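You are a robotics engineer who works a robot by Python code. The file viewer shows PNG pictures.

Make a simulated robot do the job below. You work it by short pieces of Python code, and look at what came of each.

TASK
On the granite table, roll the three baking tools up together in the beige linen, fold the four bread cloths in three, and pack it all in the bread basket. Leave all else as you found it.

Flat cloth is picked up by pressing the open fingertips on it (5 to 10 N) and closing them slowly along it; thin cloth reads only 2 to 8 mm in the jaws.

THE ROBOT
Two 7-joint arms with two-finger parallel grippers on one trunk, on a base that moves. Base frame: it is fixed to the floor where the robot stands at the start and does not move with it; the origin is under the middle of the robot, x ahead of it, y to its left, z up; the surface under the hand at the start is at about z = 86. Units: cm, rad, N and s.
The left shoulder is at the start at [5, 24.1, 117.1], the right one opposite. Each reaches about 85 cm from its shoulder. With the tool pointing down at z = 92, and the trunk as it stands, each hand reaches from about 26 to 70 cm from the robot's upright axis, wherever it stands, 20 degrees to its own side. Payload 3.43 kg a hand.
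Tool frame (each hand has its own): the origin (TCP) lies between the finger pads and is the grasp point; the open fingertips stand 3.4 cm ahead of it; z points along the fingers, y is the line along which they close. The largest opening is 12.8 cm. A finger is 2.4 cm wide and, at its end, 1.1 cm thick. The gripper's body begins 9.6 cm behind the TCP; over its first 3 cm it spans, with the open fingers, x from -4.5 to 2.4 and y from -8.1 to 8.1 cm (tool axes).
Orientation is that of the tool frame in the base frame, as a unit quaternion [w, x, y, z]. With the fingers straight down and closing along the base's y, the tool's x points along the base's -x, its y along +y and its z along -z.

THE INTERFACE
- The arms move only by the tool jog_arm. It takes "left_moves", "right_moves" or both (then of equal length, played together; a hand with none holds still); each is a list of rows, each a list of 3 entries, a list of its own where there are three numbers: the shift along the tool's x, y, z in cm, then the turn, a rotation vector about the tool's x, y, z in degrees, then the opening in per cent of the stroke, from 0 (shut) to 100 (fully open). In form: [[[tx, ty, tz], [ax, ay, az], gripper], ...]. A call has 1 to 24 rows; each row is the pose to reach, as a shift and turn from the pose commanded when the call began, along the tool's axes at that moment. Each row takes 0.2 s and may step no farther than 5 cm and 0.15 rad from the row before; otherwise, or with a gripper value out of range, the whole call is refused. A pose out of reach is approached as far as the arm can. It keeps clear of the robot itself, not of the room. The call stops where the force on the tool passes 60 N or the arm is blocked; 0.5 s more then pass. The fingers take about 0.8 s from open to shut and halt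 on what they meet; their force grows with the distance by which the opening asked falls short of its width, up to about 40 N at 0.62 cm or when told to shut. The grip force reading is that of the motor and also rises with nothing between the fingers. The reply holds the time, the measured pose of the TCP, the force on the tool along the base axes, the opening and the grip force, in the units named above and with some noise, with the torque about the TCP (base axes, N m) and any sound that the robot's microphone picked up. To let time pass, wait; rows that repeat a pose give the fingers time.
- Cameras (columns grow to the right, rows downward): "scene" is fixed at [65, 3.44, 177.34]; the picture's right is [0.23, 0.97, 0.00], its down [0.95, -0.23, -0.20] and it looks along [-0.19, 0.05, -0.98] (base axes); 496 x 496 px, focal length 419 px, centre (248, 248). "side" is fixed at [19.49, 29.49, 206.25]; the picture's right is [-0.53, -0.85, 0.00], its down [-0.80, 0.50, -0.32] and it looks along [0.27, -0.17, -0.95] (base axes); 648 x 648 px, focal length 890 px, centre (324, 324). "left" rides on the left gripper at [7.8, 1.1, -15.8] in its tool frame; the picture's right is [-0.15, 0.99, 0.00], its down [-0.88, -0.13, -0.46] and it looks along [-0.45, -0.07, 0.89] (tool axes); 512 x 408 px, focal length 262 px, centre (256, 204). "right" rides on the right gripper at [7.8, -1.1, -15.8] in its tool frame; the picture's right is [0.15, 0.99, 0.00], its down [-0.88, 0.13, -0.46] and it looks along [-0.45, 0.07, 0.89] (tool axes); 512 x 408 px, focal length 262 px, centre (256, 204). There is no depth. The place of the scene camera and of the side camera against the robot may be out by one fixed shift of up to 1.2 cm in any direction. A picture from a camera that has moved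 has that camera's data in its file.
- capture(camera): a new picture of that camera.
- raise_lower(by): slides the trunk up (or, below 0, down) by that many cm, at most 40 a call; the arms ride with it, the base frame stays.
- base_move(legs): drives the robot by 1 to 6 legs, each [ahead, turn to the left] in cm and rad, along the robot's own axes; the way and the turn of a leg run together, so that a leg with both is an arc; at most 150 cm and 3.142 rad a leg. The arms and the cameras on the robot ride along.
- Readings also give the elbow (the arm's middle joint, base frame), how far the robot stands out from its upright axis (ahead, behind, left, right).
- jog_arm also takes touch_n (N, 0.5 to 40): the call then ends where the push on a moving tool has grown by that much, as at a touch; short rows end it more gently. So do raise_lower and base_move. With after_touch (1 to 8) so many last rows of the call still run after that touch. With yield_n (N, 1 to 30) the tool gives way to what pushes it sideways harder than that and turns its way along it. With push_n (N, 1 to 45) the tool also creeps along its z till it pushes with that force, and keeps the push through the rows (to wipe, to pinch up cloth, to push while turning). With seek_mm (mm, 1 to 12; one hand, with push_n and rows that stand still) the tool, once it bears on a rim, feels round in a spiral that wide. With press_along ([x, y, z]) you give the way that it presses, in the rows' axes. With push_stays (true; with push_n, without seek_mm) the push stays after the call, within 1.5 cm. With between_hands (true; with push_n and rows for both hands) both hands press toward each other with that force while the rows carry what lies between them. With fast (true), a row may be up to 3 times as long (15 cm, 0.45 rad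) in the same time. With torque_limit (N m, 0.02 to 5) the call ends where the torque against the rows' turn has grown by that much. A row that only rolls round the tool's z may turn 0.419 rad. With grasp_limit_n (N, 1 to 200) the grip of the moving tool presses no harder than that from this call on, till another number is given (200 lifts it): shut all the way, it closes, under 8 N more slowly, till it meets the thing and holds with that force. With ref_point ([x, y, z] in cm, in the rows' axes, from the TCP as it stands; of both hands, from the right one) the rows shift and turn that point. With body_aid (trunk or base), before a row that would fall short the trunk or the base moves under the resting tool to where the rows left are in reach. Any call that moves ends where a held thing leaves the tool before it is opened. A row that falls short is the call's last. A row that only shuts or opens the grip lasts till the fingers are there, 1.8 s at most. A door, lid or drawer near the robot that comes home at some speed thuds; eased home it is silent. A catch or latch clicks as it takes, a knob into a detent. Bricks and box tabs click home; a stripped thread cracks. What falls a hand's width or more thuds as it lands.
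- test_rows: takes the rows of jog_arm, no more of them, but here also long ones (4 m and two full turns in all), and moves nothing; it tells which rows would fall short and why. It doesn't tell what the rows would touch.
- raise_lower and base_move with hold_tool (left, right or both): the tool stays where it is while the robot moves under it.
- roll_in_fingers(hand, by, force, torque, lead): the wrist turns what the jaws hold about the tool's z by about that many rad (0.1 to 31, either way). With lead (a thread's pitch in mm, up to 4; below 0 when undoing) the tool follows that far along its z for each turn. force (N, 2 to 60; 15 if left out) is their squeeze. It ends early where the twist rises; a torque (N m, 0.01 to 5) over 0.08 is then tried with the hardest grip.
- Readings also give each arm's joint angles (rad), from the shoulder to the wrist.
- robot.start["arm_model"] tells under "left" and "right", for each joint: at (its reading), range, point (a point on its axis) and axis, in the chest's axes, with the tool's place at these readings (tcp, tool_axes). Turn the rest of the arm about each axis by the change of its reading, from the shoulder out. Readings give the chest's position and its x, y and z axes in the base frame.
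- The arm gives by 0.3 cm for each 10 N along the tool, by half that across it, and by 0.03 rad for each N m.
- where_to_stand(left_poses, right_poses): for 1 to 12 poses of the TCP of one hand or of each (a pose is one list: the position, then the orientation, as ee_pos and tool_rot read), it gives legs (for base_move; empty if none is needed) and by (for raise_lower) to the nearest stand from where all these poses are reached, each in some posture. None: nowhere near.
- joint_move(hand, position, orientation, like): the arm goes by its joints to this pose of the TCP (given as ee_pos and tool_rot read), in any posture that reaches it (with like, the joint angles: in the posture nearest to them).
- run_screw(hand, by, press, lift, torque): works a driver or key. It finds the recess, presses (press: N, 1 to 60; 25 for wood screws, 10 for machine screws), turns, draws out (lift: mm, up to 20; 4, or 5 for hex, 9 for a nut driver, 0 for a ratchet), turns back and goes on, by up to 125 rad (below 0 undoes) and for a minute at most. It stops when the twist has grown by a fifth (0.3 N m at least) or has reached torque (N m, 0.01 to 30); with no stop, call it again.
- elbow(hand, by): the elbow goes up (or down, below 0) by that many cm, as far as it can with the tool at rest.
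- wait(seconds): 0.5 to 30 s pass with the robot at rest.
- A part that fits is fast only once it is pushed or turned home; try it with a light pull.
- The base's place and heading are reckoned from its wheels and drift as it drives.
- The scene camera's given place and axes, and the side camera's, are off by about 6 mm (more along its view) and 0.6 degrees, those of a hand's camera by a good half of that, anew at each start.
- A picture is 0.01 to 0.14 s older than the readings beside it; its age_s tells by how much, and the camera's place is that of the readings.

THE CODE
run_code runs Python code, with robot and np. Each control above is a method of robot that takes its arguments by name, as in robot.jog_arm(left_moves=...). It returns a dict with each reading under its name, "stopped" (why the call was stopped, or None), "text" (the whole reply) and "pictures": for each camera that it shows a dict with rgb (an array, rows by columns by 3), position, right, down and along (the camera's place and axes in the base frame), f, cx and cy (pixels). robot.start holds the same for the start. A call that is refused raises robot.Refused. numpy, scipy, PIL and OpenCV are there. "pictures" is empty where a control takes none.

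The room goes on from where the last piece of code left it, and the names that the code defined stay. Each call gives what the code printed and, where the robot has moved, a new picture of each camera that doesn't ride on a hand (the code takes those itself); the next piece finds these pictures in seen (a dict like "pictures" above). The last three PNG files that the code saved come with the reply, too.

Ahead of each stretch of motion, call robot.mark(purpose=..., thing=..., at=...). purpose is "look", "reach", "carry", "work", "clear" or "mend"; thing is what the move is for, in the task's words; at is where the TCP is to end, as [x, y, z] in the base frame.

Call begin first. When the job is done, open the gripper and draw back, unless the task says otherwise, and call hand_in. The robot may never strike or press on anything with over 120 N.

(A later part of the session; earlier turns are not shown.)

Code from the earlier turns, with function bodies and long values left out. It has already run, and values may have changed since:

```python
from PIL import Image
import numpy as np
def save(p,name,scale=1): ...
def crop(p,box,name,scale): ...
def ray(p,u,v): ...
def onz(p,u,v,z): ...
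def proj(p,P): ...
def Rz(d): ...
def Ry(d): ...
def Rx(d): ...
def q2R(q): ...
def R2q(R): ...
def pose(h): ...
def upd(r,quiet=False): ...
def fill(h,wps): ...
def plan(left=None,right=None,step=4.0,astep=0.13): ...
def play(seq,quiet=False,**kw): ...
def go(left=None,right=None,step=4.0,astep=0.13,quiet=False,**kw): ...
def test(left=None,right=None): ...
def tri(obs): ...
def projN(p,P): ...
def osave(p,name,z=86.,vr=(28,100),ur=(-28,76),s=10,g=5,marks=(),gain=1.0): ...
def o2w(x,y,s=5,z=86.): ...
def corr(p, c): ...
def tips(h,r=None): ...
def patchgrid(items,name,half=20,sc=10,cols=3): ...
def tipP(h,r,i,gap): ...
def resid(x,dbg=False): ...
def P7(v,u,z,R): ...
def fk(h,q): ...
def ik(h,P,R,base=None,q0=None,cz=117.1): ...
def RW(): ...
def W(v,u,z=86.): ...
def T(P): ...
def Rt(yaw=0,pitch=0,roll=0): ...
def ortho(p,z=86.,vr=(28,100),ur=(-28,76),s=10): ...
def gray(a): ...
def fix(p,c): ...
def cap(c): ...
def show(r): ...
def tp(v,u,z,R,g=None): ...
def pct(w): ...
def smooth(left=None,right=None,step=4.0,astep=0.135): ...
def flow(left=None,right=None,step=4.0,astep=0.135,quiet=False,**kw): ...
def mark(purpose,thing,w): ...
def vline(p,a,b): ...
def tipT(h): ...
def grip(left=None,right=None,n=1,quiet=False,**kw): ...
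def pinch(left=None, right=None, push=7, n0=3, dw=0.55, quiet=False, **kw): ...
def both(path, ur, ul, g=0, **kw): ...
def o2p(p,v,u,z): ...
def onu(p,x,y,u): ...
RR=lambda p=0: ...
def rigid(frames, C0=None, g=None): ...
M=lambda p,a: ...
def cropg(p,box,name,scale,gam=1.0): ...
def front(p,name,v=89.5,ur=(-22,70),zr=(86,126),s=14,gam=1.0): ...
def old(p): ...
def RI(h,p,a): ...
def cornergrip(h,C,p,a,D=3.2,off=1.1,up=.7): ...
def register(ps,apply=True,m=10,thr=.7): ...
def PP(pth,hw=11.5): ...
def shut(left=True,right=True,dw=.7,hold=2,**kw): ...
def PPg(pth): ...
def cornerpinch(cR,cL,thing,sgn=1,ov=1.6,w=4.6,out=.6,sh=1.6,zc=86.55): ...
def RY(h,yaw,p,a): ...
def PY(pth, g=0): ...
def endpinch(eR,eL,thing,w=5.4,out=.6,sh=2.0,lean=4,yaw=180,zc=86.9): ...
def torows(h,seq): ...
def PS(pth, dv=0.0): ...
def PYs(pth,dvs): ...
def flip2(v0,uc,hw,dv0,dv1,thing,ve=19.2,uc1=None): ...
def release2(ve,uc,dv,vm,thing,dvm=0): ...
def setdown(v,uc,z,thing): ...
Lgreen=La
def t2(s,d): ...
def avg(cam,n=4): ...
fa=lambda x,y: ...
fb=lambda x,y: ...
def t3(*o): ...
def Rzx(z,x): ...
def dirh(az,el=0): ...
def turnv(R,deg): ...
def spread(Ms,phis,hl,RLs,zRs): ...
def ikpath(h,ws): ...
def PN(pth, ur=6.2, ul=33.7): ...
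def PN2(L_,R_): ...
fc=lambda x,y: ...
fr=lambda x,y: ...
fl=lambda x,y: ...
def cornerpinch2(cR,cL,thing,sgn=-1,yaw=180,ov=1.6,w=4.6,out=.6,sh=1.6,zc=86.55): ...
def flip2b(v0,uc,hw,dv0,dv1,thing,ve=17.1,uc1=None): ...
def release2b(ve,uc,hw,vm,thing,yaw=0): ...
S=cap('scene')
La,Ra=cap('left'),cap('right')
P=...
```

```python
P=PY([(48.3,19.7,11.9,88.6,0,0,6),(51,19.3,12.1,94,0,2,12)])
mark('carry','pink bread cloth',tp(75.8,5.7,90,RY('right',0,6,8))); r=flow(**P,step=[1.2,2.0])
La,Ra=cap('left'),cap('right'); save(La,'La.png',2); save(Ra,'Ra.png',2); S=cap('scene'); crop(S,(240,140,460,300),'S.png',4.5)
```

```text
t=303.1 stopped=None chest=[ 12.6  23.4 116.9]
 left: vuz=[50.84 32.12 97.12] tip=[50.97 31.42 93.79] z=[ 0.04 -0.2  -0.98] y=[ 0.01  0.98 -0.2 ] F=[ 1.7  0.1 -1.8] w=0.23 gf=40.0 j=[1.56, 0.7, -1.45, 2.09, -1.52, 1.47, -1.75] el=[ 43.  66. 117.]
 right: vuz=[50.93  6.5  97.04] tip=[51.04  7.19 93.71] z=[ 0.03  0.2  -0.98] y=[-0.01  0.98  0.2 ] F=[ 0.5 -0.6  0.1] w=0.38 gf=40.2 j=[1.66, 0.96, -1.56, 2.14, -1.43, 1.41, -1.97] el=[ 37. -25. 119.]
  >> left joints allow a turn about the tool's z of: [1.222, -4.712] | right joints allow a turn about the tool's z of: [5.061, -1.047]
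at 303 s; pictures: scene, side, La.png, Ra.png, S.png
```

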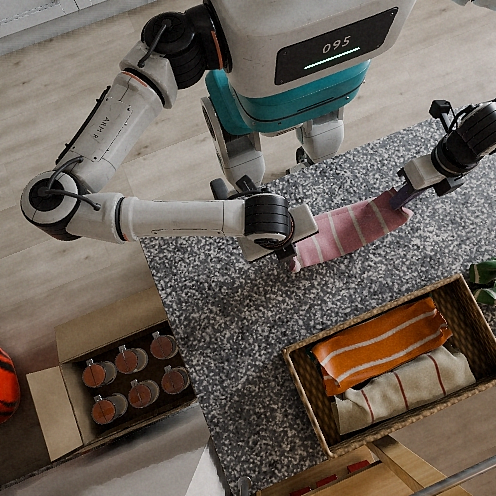

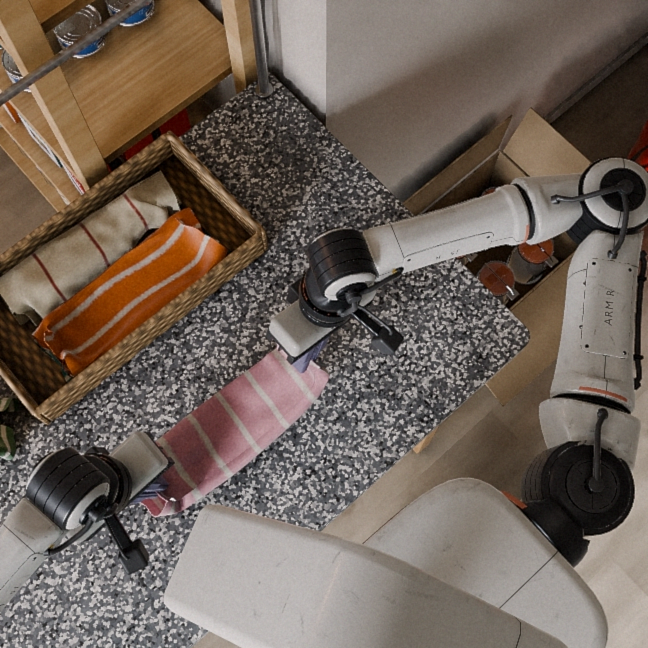

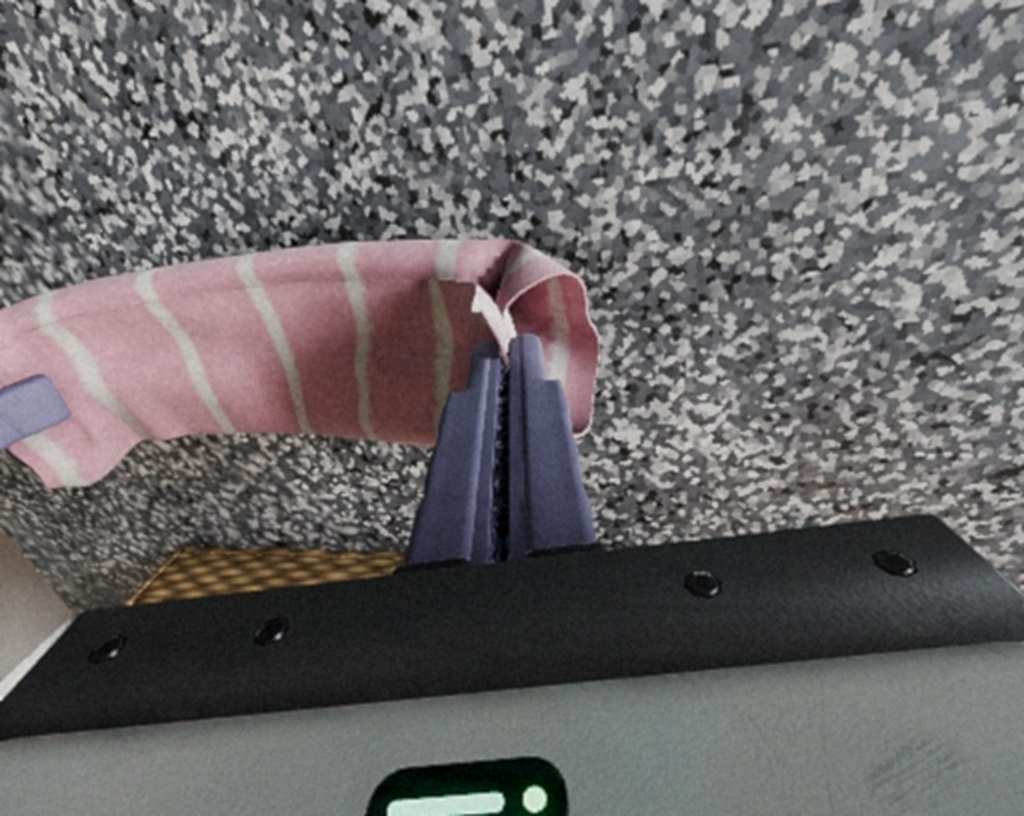

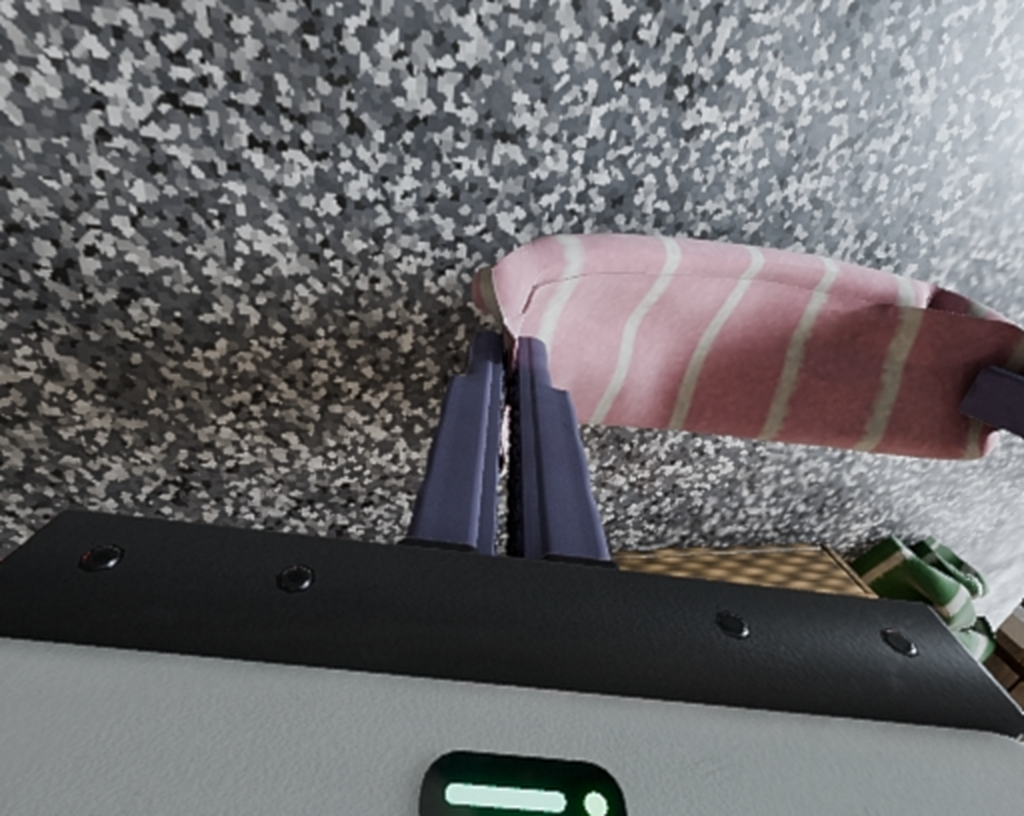

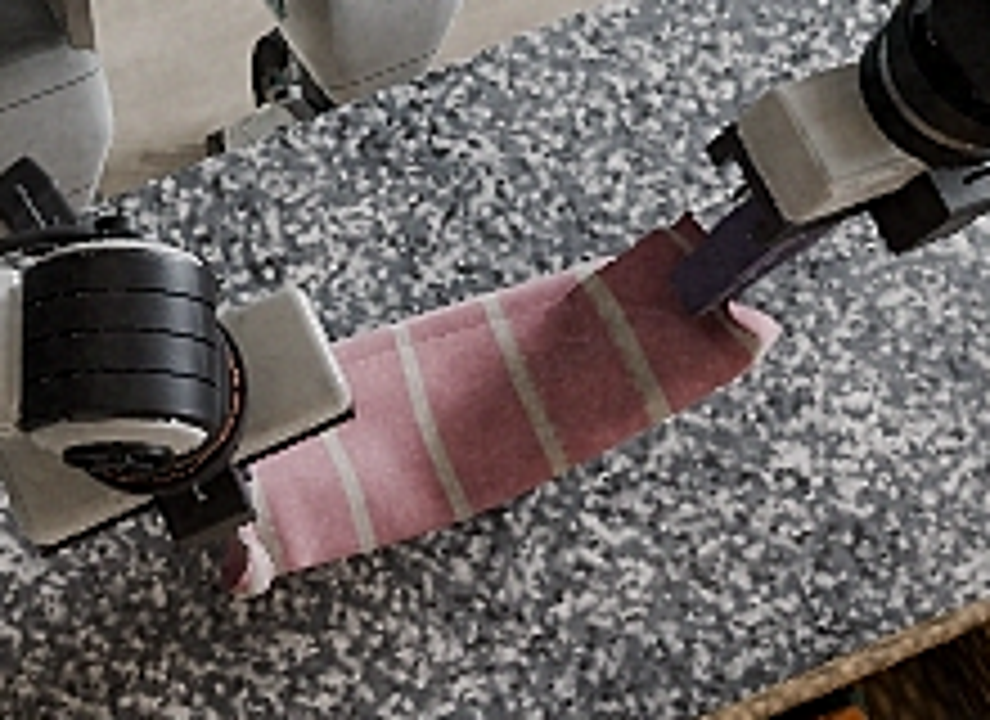

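```python
P=PY([(61,18.6,12.3,98.3,0,4,12),(73,18.2,12.4,98.5,0,7,11),(75.8,18.0,12.5,95,0,6,10),(75.8,18.0,12.5,90.4,0,6,8)])
r=flow(**P,step=[3,3,2.5,1.5])
La,Ra=cap('left'),cap('right'); save(La,'La.png',1.5); save(Ra,'Ra.png',1.5)
D=cap('side'); osave(D,'a.png',90,s=22,vr=(64,94),ur=(-4,42),g=2)
```

```text
t=306.5 stopped=None chest=[ 12.6  23.4 117.1]
 left: vuz=[75.38 30.98 93.66] tip=[75.75 30.5  90.31] z=[ 0.11 -0.14 -0.98] y=[ 0.02  0.99 -0.14] F=[1.9 0.5 0.6] w=0.23 gf=39.7 j=[1.53, 0.21, -1.49, 0.9, -1.61, 1.43, -2.46] el=[ 48.  52. 116.]
 right: vuz=[75.35  5.08 93.62] tip=[75.7   5.56 90.27] z=[ 0.1   0.14 -0.98] y=[-0.02  0.99  0.14] F=[0.3 0.3 0.6] w=0.38 gf=39.5 j=[1.58, 0.44, -1.6, 1.0, -1.48, 1.39, -2.6] el=[ 46. -12. 117.]
  >> left joints allow a turn about the tool's z of: [0.524, -5.411] | right joints allow a turn about the tool's z of: [5.585, -0.349]
at 307 s; pictures: scene, side, La.png, Ra.png, a.png
```

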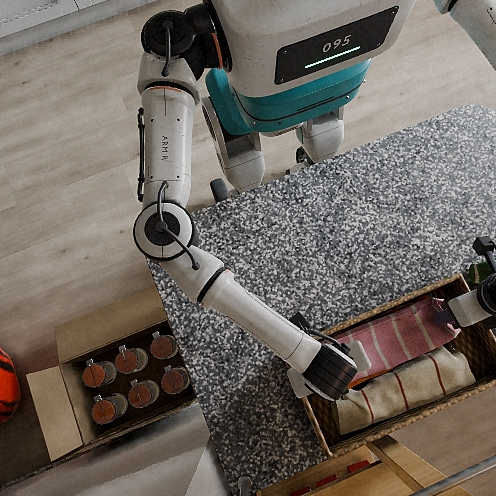

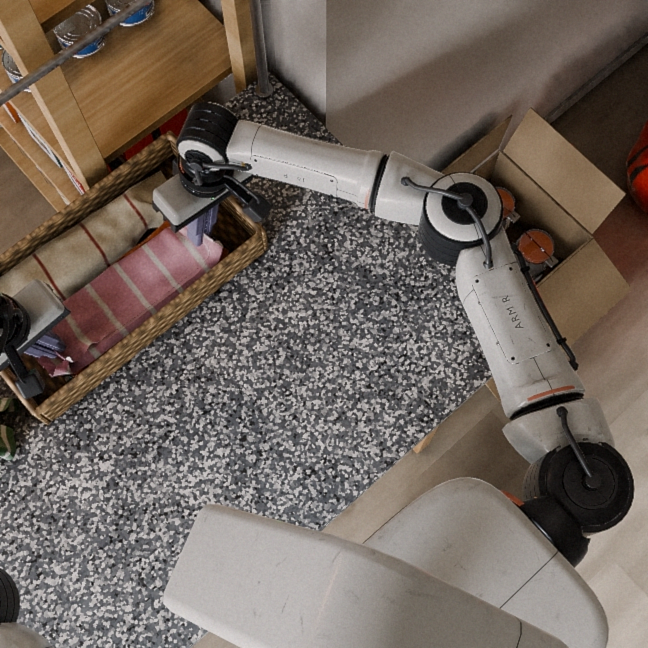

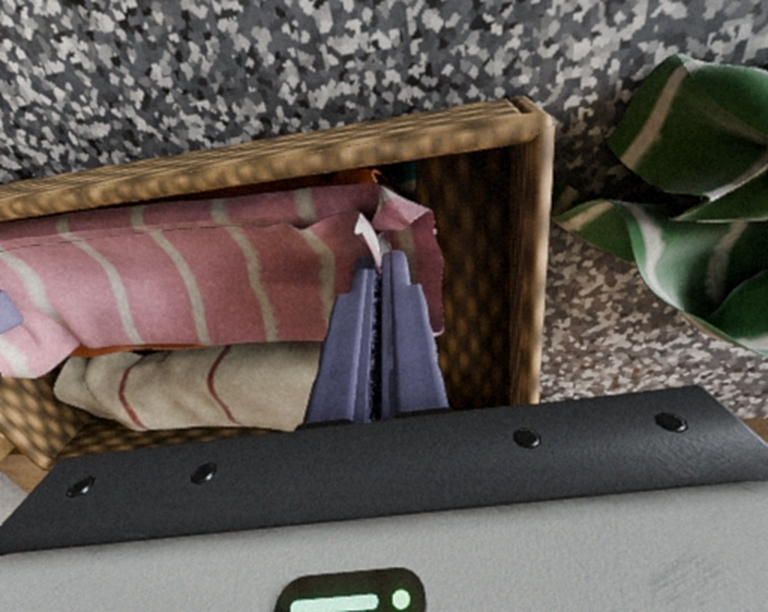

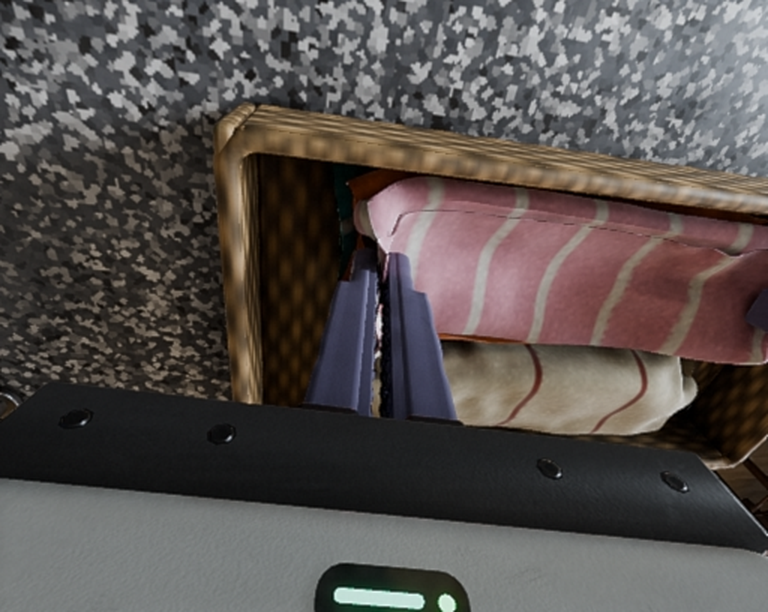

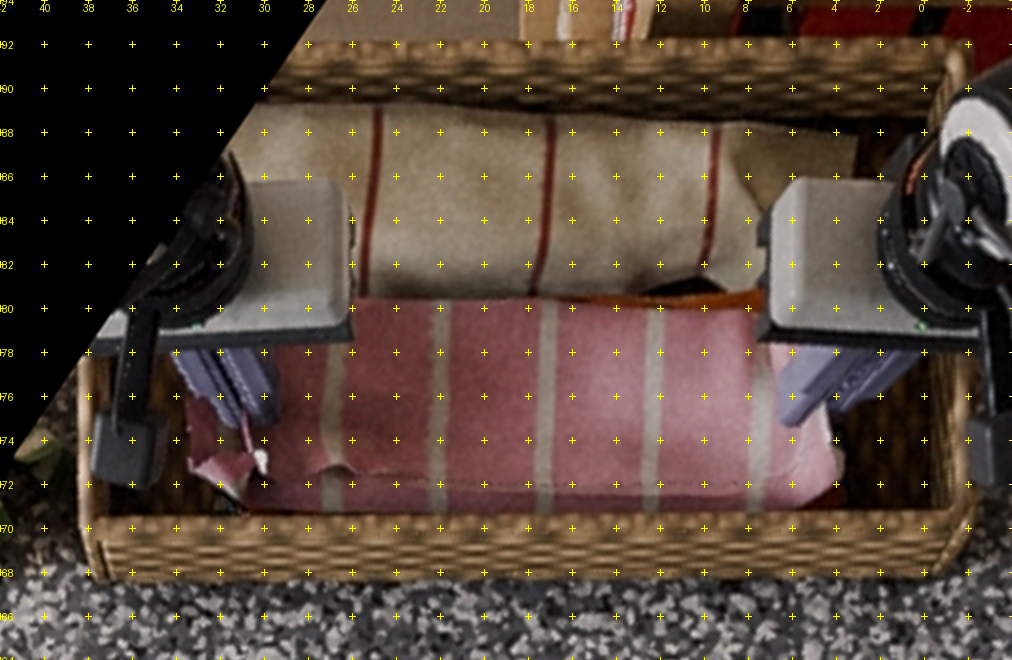

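```python
v,uc,z=75.8,18.0,90.3
P=PY([(v,uc,12.9,z,0,6,7,1.4),(v,uc,13.4,z,0,6,5,2.7),(v,uc,14.0,z+.1,0,6,3,3.8),(v,uc,14.2,z+.2,0,6,3,3.8),(v,uc,14.3,z+.9,0,6,3,3.8),(v,uc,14.4,z+2.7,0,6,3,3.8),(v-.3,uc,14.5,z+5.7,0,6,3,3.8),(v-1,uc,14.7,z+8.7,0,6,3,3.8)])
mark('clear','pink bread cloth',P['right'][-1]); r=play(P)
La,Ra=avg('left'),cap('right'); save(La,'La.png',2); save(Ra,'Ra.png',1.5)
D=cap('side'); osave(D,'a.png',90,s=22,vr=(64,94),ur=(-4,42),g=2)
```

```text
t=308.6 stopped=None chest=[ 12.6  23.4 117.1]
 left: vuz=[ 74.48  32.82 102.45] tip=[74.82 32.65 99.07] z=[ 0.1  -0.05 -0.99] y=[ 0.01  1.   -0.05] F=[ 1.  -1.3 -0.9] w=3.74 gf=0.0 j=[1.69, 0.2, -1.48, 0.9, -1.58, 1.62, -2.44] el=[ 48.  52. 121.]
 right: vuz=[ 74.48   3.15 102.37] tip=[74.83  3.32 98.99] z=[ 0.1   0.05 -0.99] y=[-0.01  1.    0.05] F=[ 0.1  0.8 -1. ] w=3.77 gf=0.0 j=[1.74, 0.45, -1.59, 1.02, -1.48, 1.58, -2.58] el=[ 46. -12. 122.]
  >> left joints allow a turn about the tool's z of: [0.524, -5.411] | right joints allow a turn about the tool's z of: [5.585, -0.349]
at 309 s; pictures: scene, side, La.png, Ra.png, a.png
```

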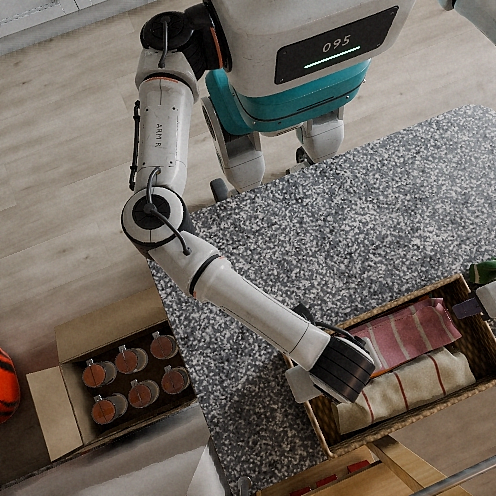

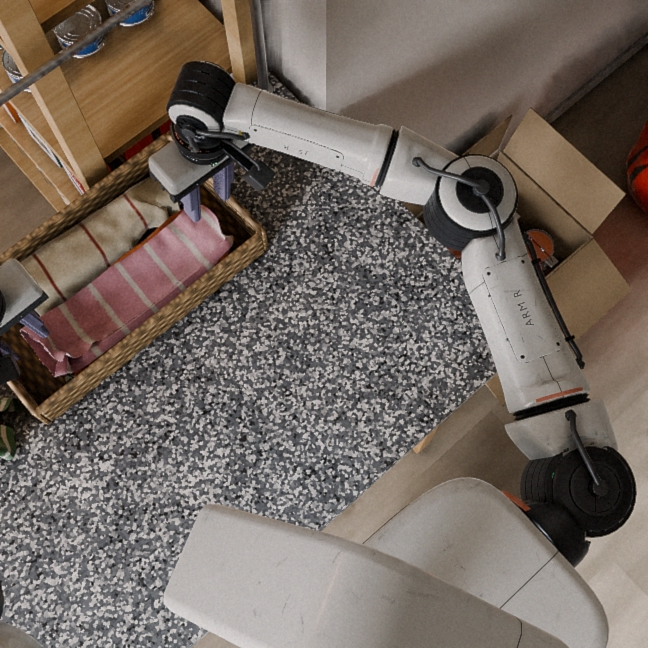

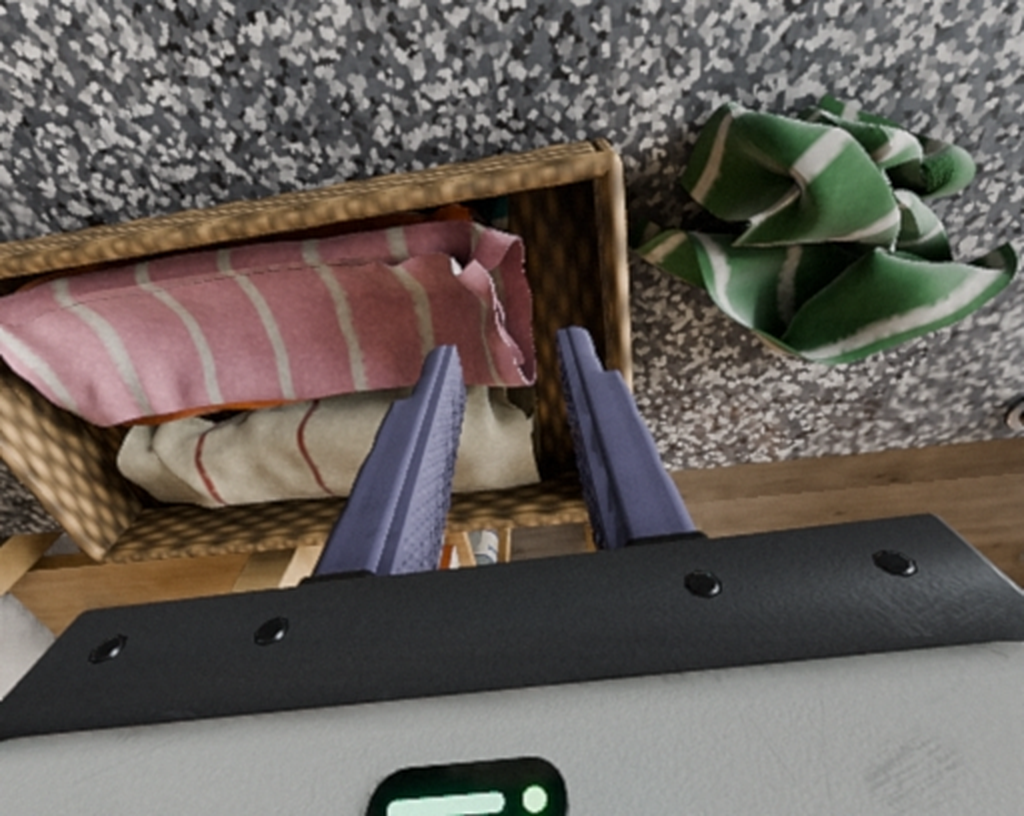

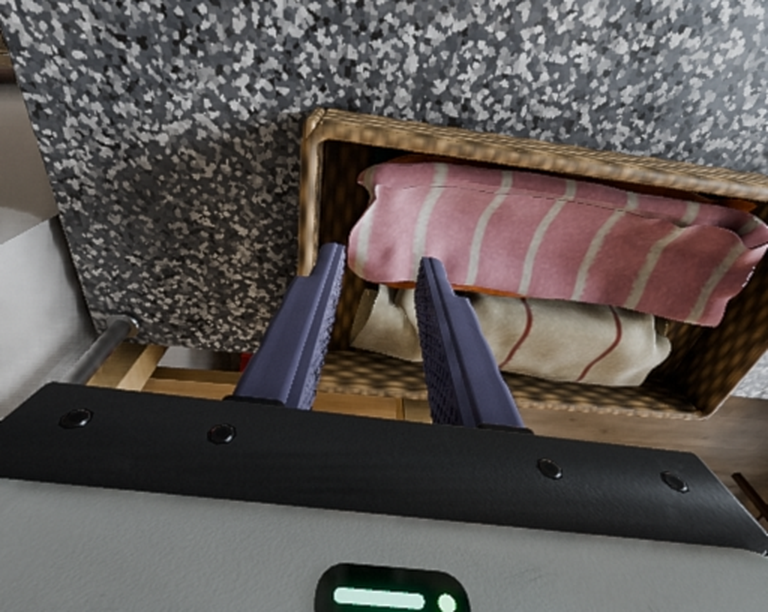

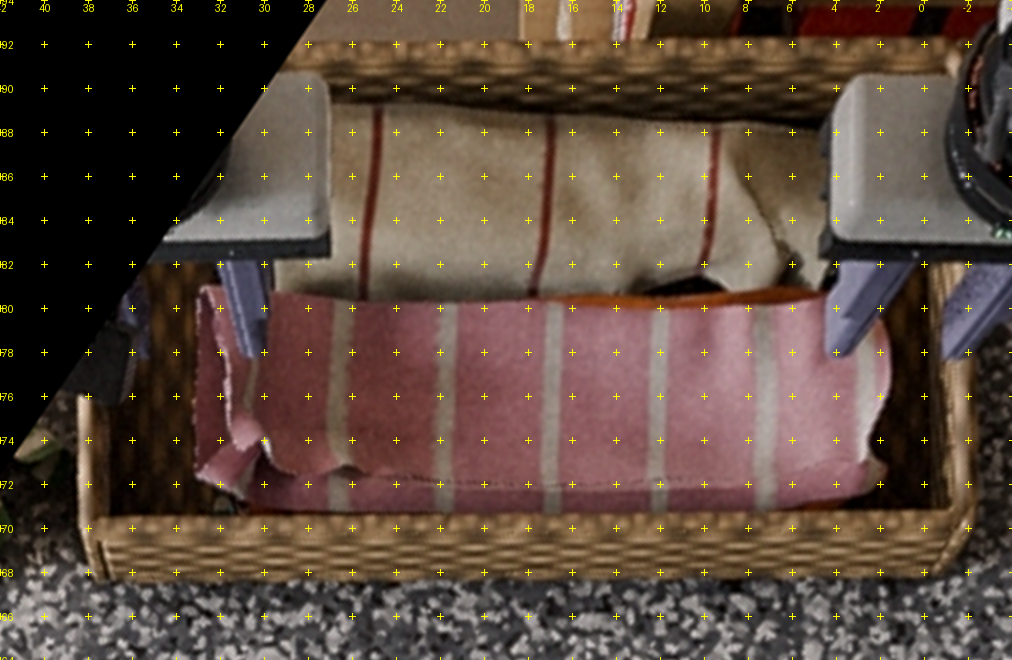

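```python
G1=La; G0=Lgreen
cropg(G1,(310,40,512,195),'a.png',5,.7); cropg(G0,(0,95,185,235),'b.png',5.5,.7)
osave(G1,'c.png',88,s=30,vr=(62,90),ur=(36,66),g=2,gain=1.4)
```

```text
at 309 s; pictures: a.png, b.png, c.png
```

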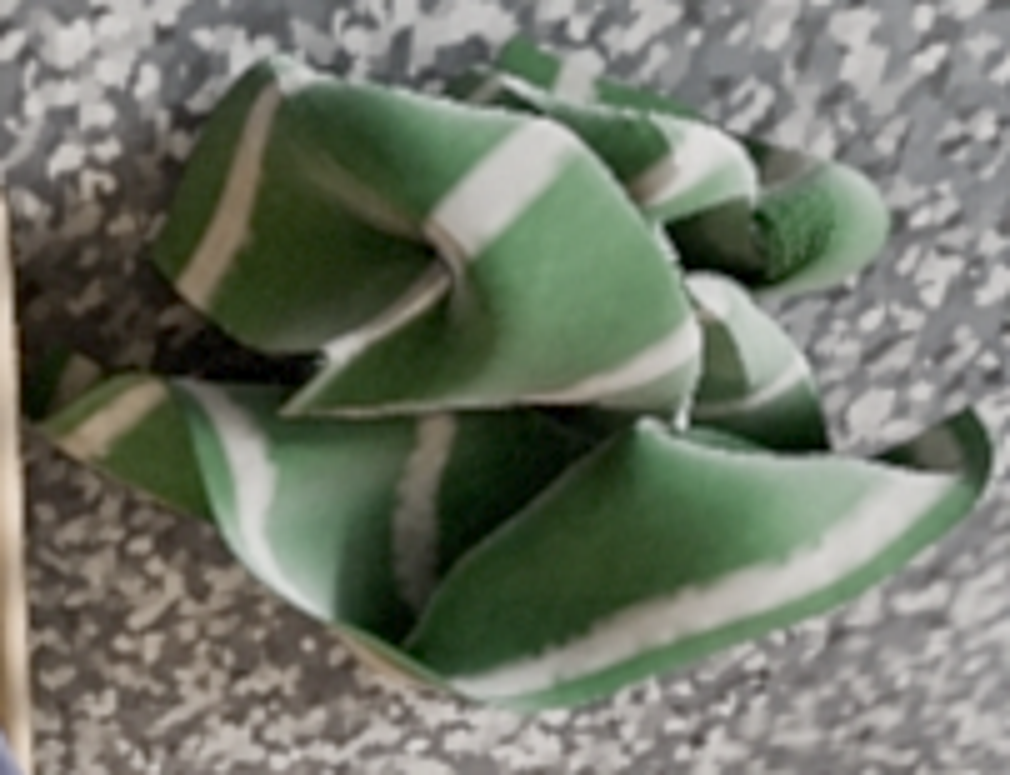

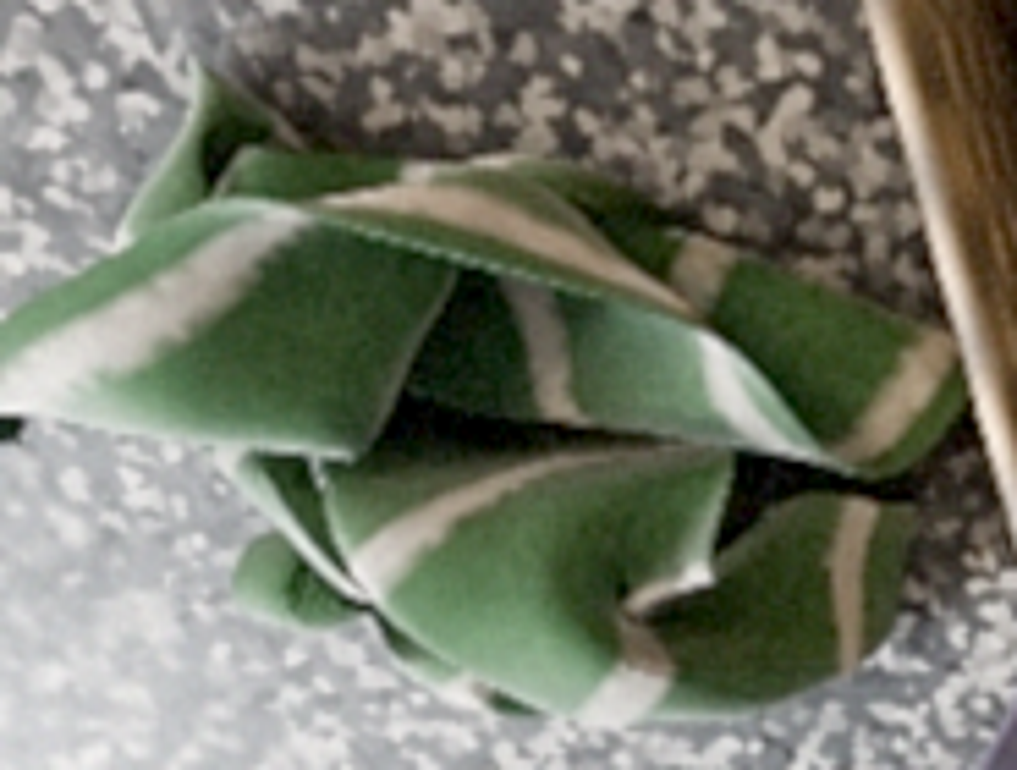

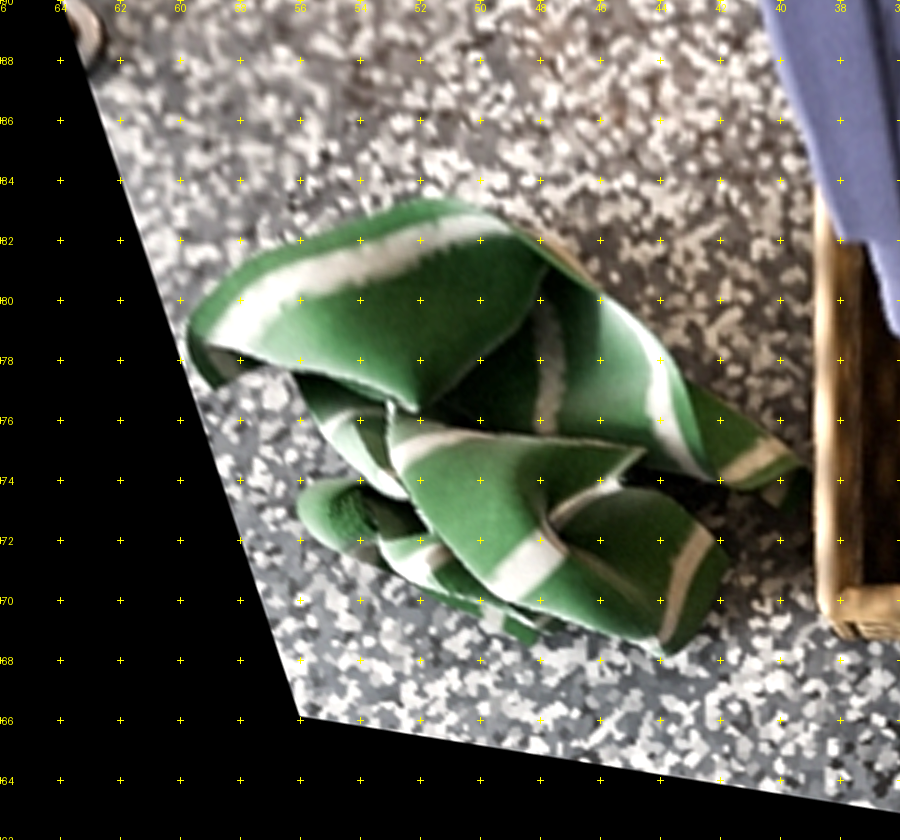

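```python
wl=[tp(71,40,99.5,RY('left',0,6,0),pct(3.6)),tp(66.5,47.5,97,RY('left',0,8,0),pct(3.6))]
wr=[tp(64,4,102,RY('right',40,3,35),pct(4.3)),tp(55,6,103,RY('right',90,0,75),pct(4.3))]
r=test(left=wl,right=wr)
if 'every row' in r['text']:
    mark('reach','green bread cloth',wl[-1]); r=flow(left=wl,right=wr,step=3.5,astep=.14)
    G2=avg('left'); Ra=avg('right'); save(G2,'La.png',2); cropg(Ra,(280,85,400,165),'b.png',8,.7)
    osave(G2,'c.png',86.5,s=30,vr=(62,90),ur=(36,66),g=2,gain=1.4)
```

```text
every row is in reach
t=312.0 stopped=None chest=[ 12.7  23.4 117. ]
 left: vuz=[ 66.05  47.46 100.32] tip=[66.51 47.47 96.95] z=[ 0.14  0.   -0.99] y=[0. 1. 0.] F=[ 2.3 -2.   1.9] w=3.74 gf=0.2 j=[1.67, 0.78, -1.51, 1.59, -1.6, 1.61, -2.33] el=[ 41.  68. 120.]
 right: vuz=[ 55.11   2.75 103.88] tip=[ 55.1    6.03 103.  ] z=[-0.    0.97 -0.26] y=[ 1. -0. -0.] F=[ 2.8 -0.5 -1.7] w=4.09 gf=0.2 j=[1.23, 1.3, -1.39, 1.72, -0.34, 1.14, -1.59] el=[ 27. -30. 114.]
  >> left joints allow a turn about the tool's z of: [0.524, -5.236] | right joints allow a turn about the tool's z of: [4.887, -1.396]
at 312 s; pictures: scene, side, La.png, b.png, c.png
```

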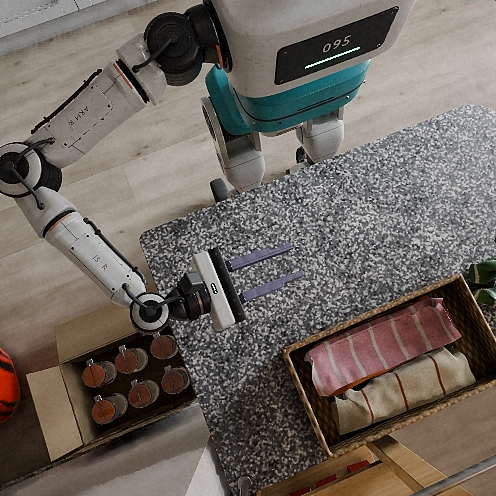

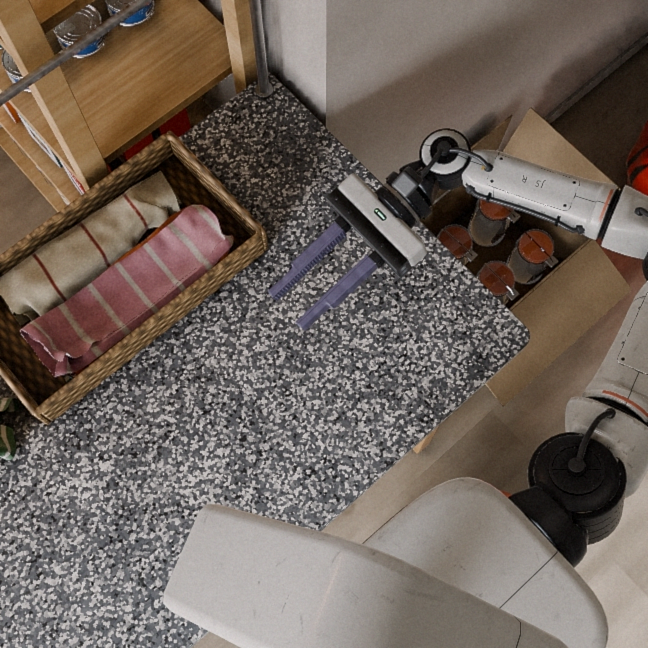

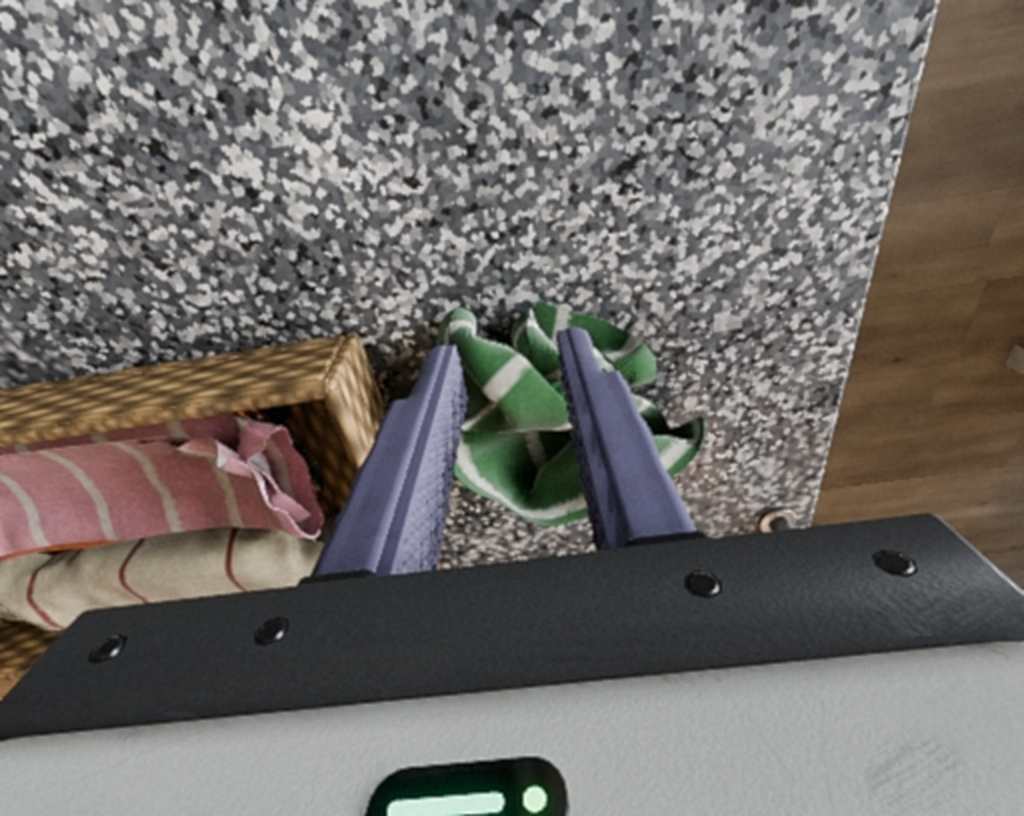

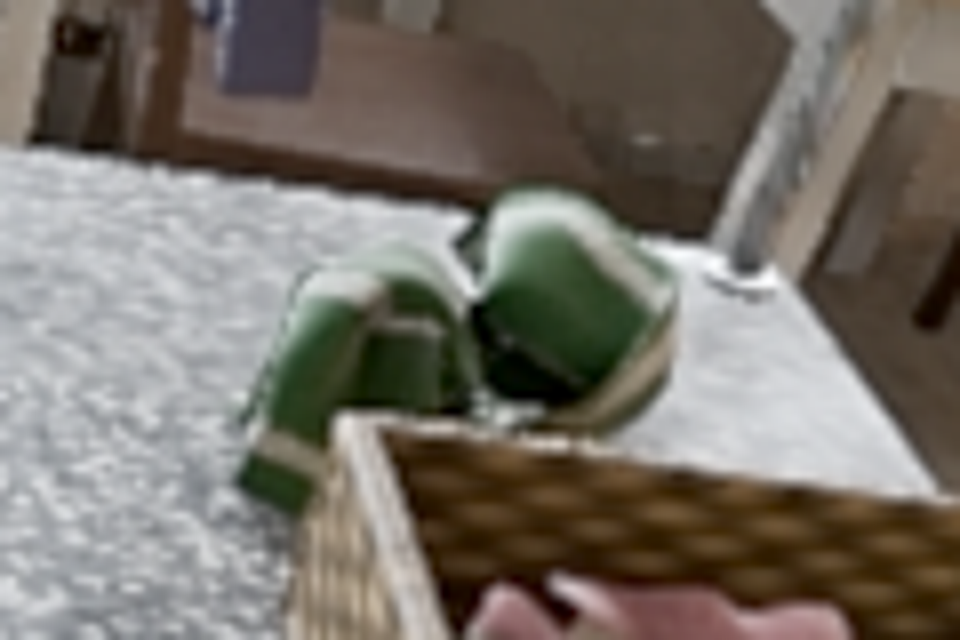

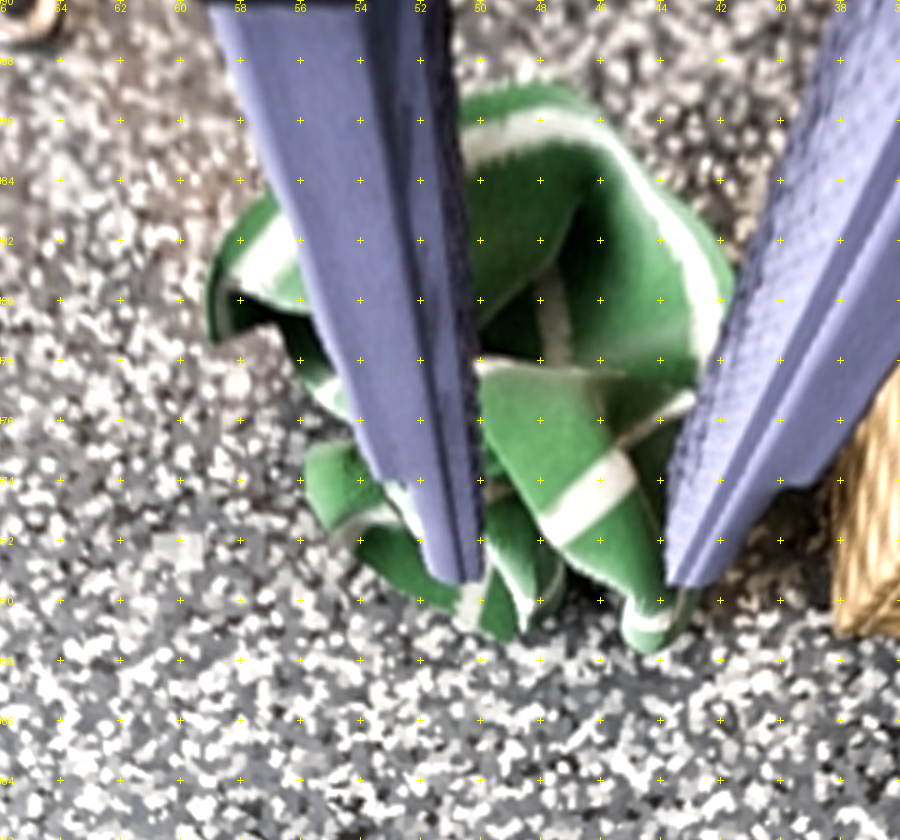

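```python
S=avg('scene',6); D=avg('side',6)
def tile(ims,name):
    H=max(i.height for i in ims); o=Image.new('RGB',(sum(i.width for i in ims),H)); x=0
    for i in ims: o.paste(i,(x,0)); x+=i.width
    o.save(name)
def cg(p,box,scale,gam=.6):
    a=(255*(p['rgb']/255.)**gam).astype(np.uint8); im=Image.fromarray(a).crop(box); return im.resize((int(im.width*scale),int(im.height*scale)),Image.BICUBIC)
tile([cg(S,(456,250,496,320),12),cg(D,(0,385,45,470),10)],'a.png')
tile([cg(G1,(308,95,378,165),10,.55),cg(G1,(462,105,512,165),10,.6)],'b.png')
cg(G2,(210,140,365,270),7,.65).save('c.png')
```

```text
at 312 s; pictures: a.png, b.png, c.png
```

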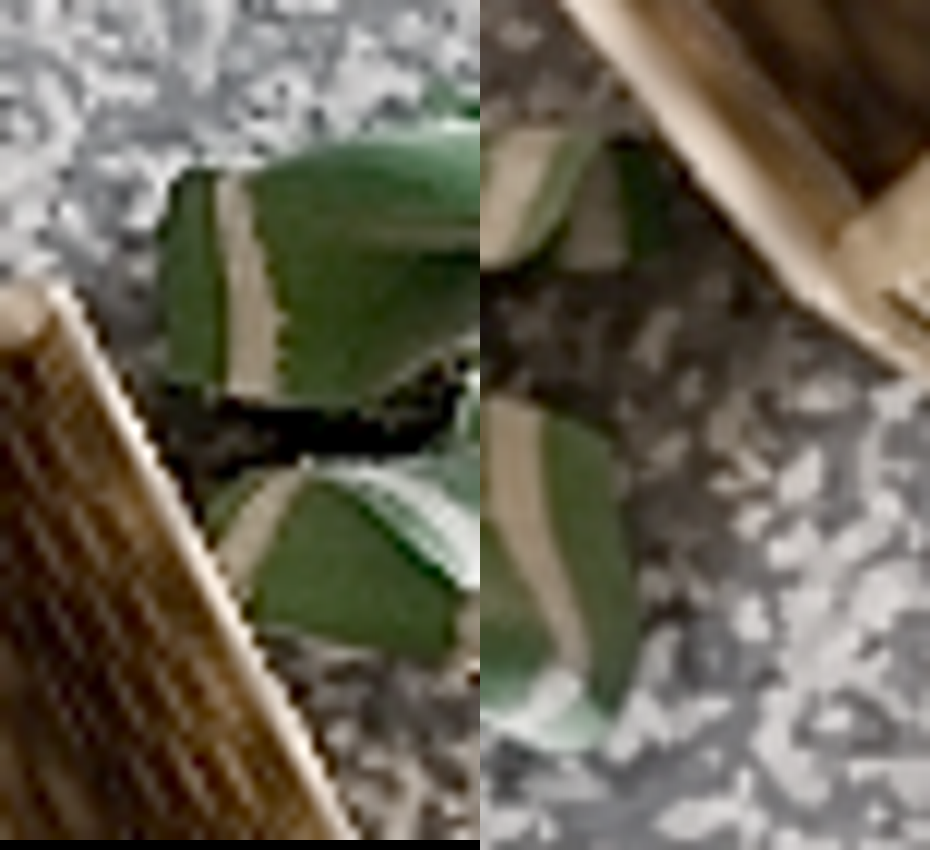

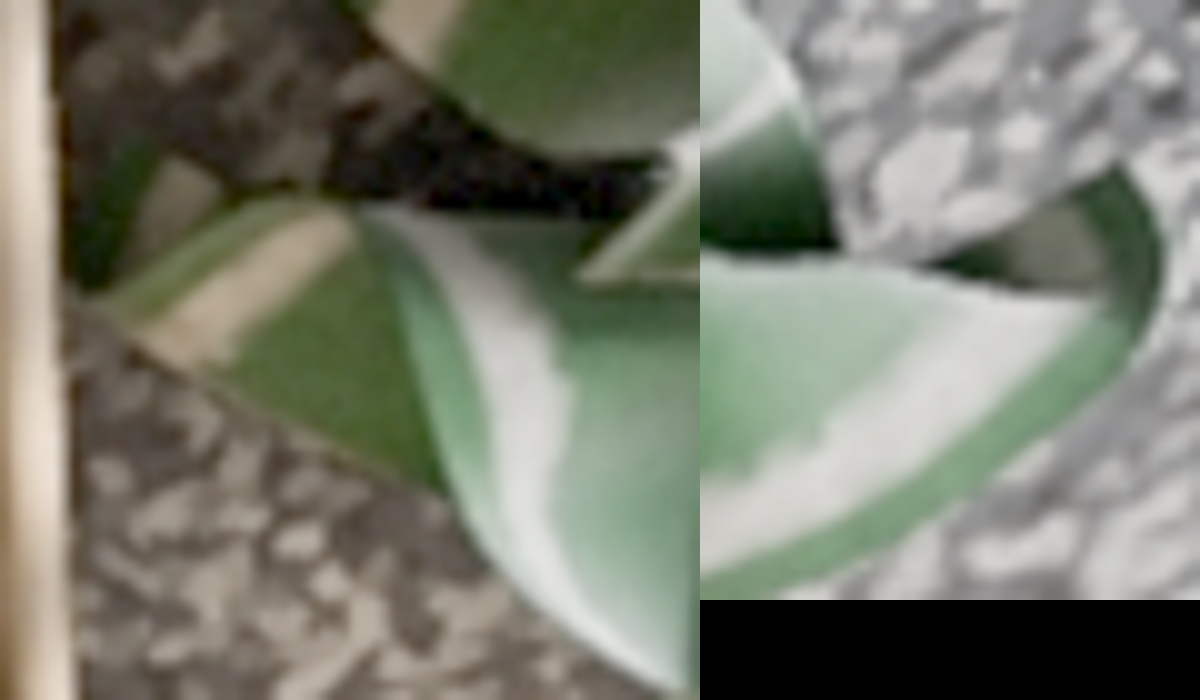

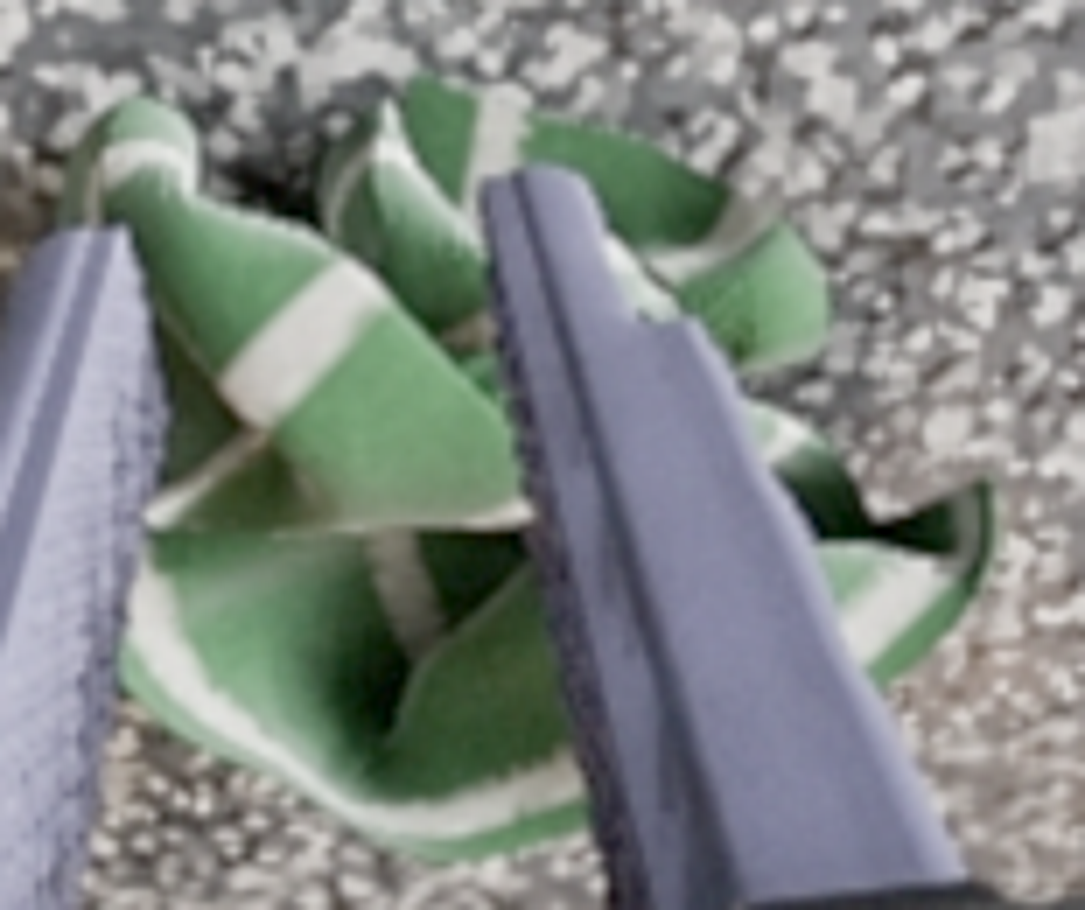

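```python
g1=lambda x,y:(G1,310+x/5,40+y/5); g2=lambda x,y:(G2,210+x/7,140+y/7); g0=lambda x,y:(G0,x/5.5,95+y/5.5)
print('corner',t3(g1(518,35),g2(418,75)))
print('stripe1',t3(g1(582,55),g2(505,88)))
print('stripe2',t3(g1(800,158),g2(755,200)))
print('lobe tip',t3(g1(497,75),g2(388,105)))
print('lobe stripe2',t3(g1(650,185),g2(465,335)))
print('big lobe hem',t3(g1(275,60),g2(140,98)))
print('big lobe stripe2',t3(g1(548,125),g2(360,275)))
print('iii',t3(g1(970,408),g2(985,483)))
print('P',t3(g1(30,425),g0(965,385)))
print('P stripe',t3(g1(75,445),g0(935,335)))
print('hem bend',t3(g1(165,380),g0(860,470)))
print('hem top',t3(g1(520,708),g0(240,200),g2(440,860)))
cg(G1,(385,38,495,105),10,.7).save('a.png')
```

```text
corner (array([68.6, 49.1, 86.4]), [[-0.0, -0.0], [0.0, 0.0]])
stripe1 (array([69.2, 50.5, 86.1]), [[-0.1, -0.1], [0.1, 0.1]])
stripe2 (array([71.5, 54.5, 87.1]), [[-0.7, -0.8], [0.6, 0.7]])
lobe tip (array([69.1, 48.6, 86.5]), [[-0.9, -1.2], [0.9, 1.0]])
lobe stripe2 (array([70.7, 49.3, 91.5]), [[-0.6, -0.7], [0.5, 0.6]])
big lobe hem (array([68.3, 44.5, 86.2]), [[-0.0, -0.0], [0.0, 0.0]])
big lobe stripe2 (array([69.6, 47.8, 90.9]), [[0.3, 0.3], [-0.2, -0.2]])
iii (array([76.6, 57.9, 89.1]), [[-0.1, -0.1], [0.1, 0.1]])
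P (array([74.7, 39.4, 87.7]), [[2.4, 0.5], [2.4, 0.2]])
P stripe (array([75.6, 40.4, 86.4]), [[0.3, 0.1], [0.3, 0.0]])
hem bend (array([73.6, 41.8, 89.1]), [[0.3, 0.1], [0.3, 0.0]])
hem top (array([80.3, 48. , 93.1]), [[0.1, 1.7], [7.7, 2.7], [3.3, 1.7]])
at 312 s; pictures: a.png
```

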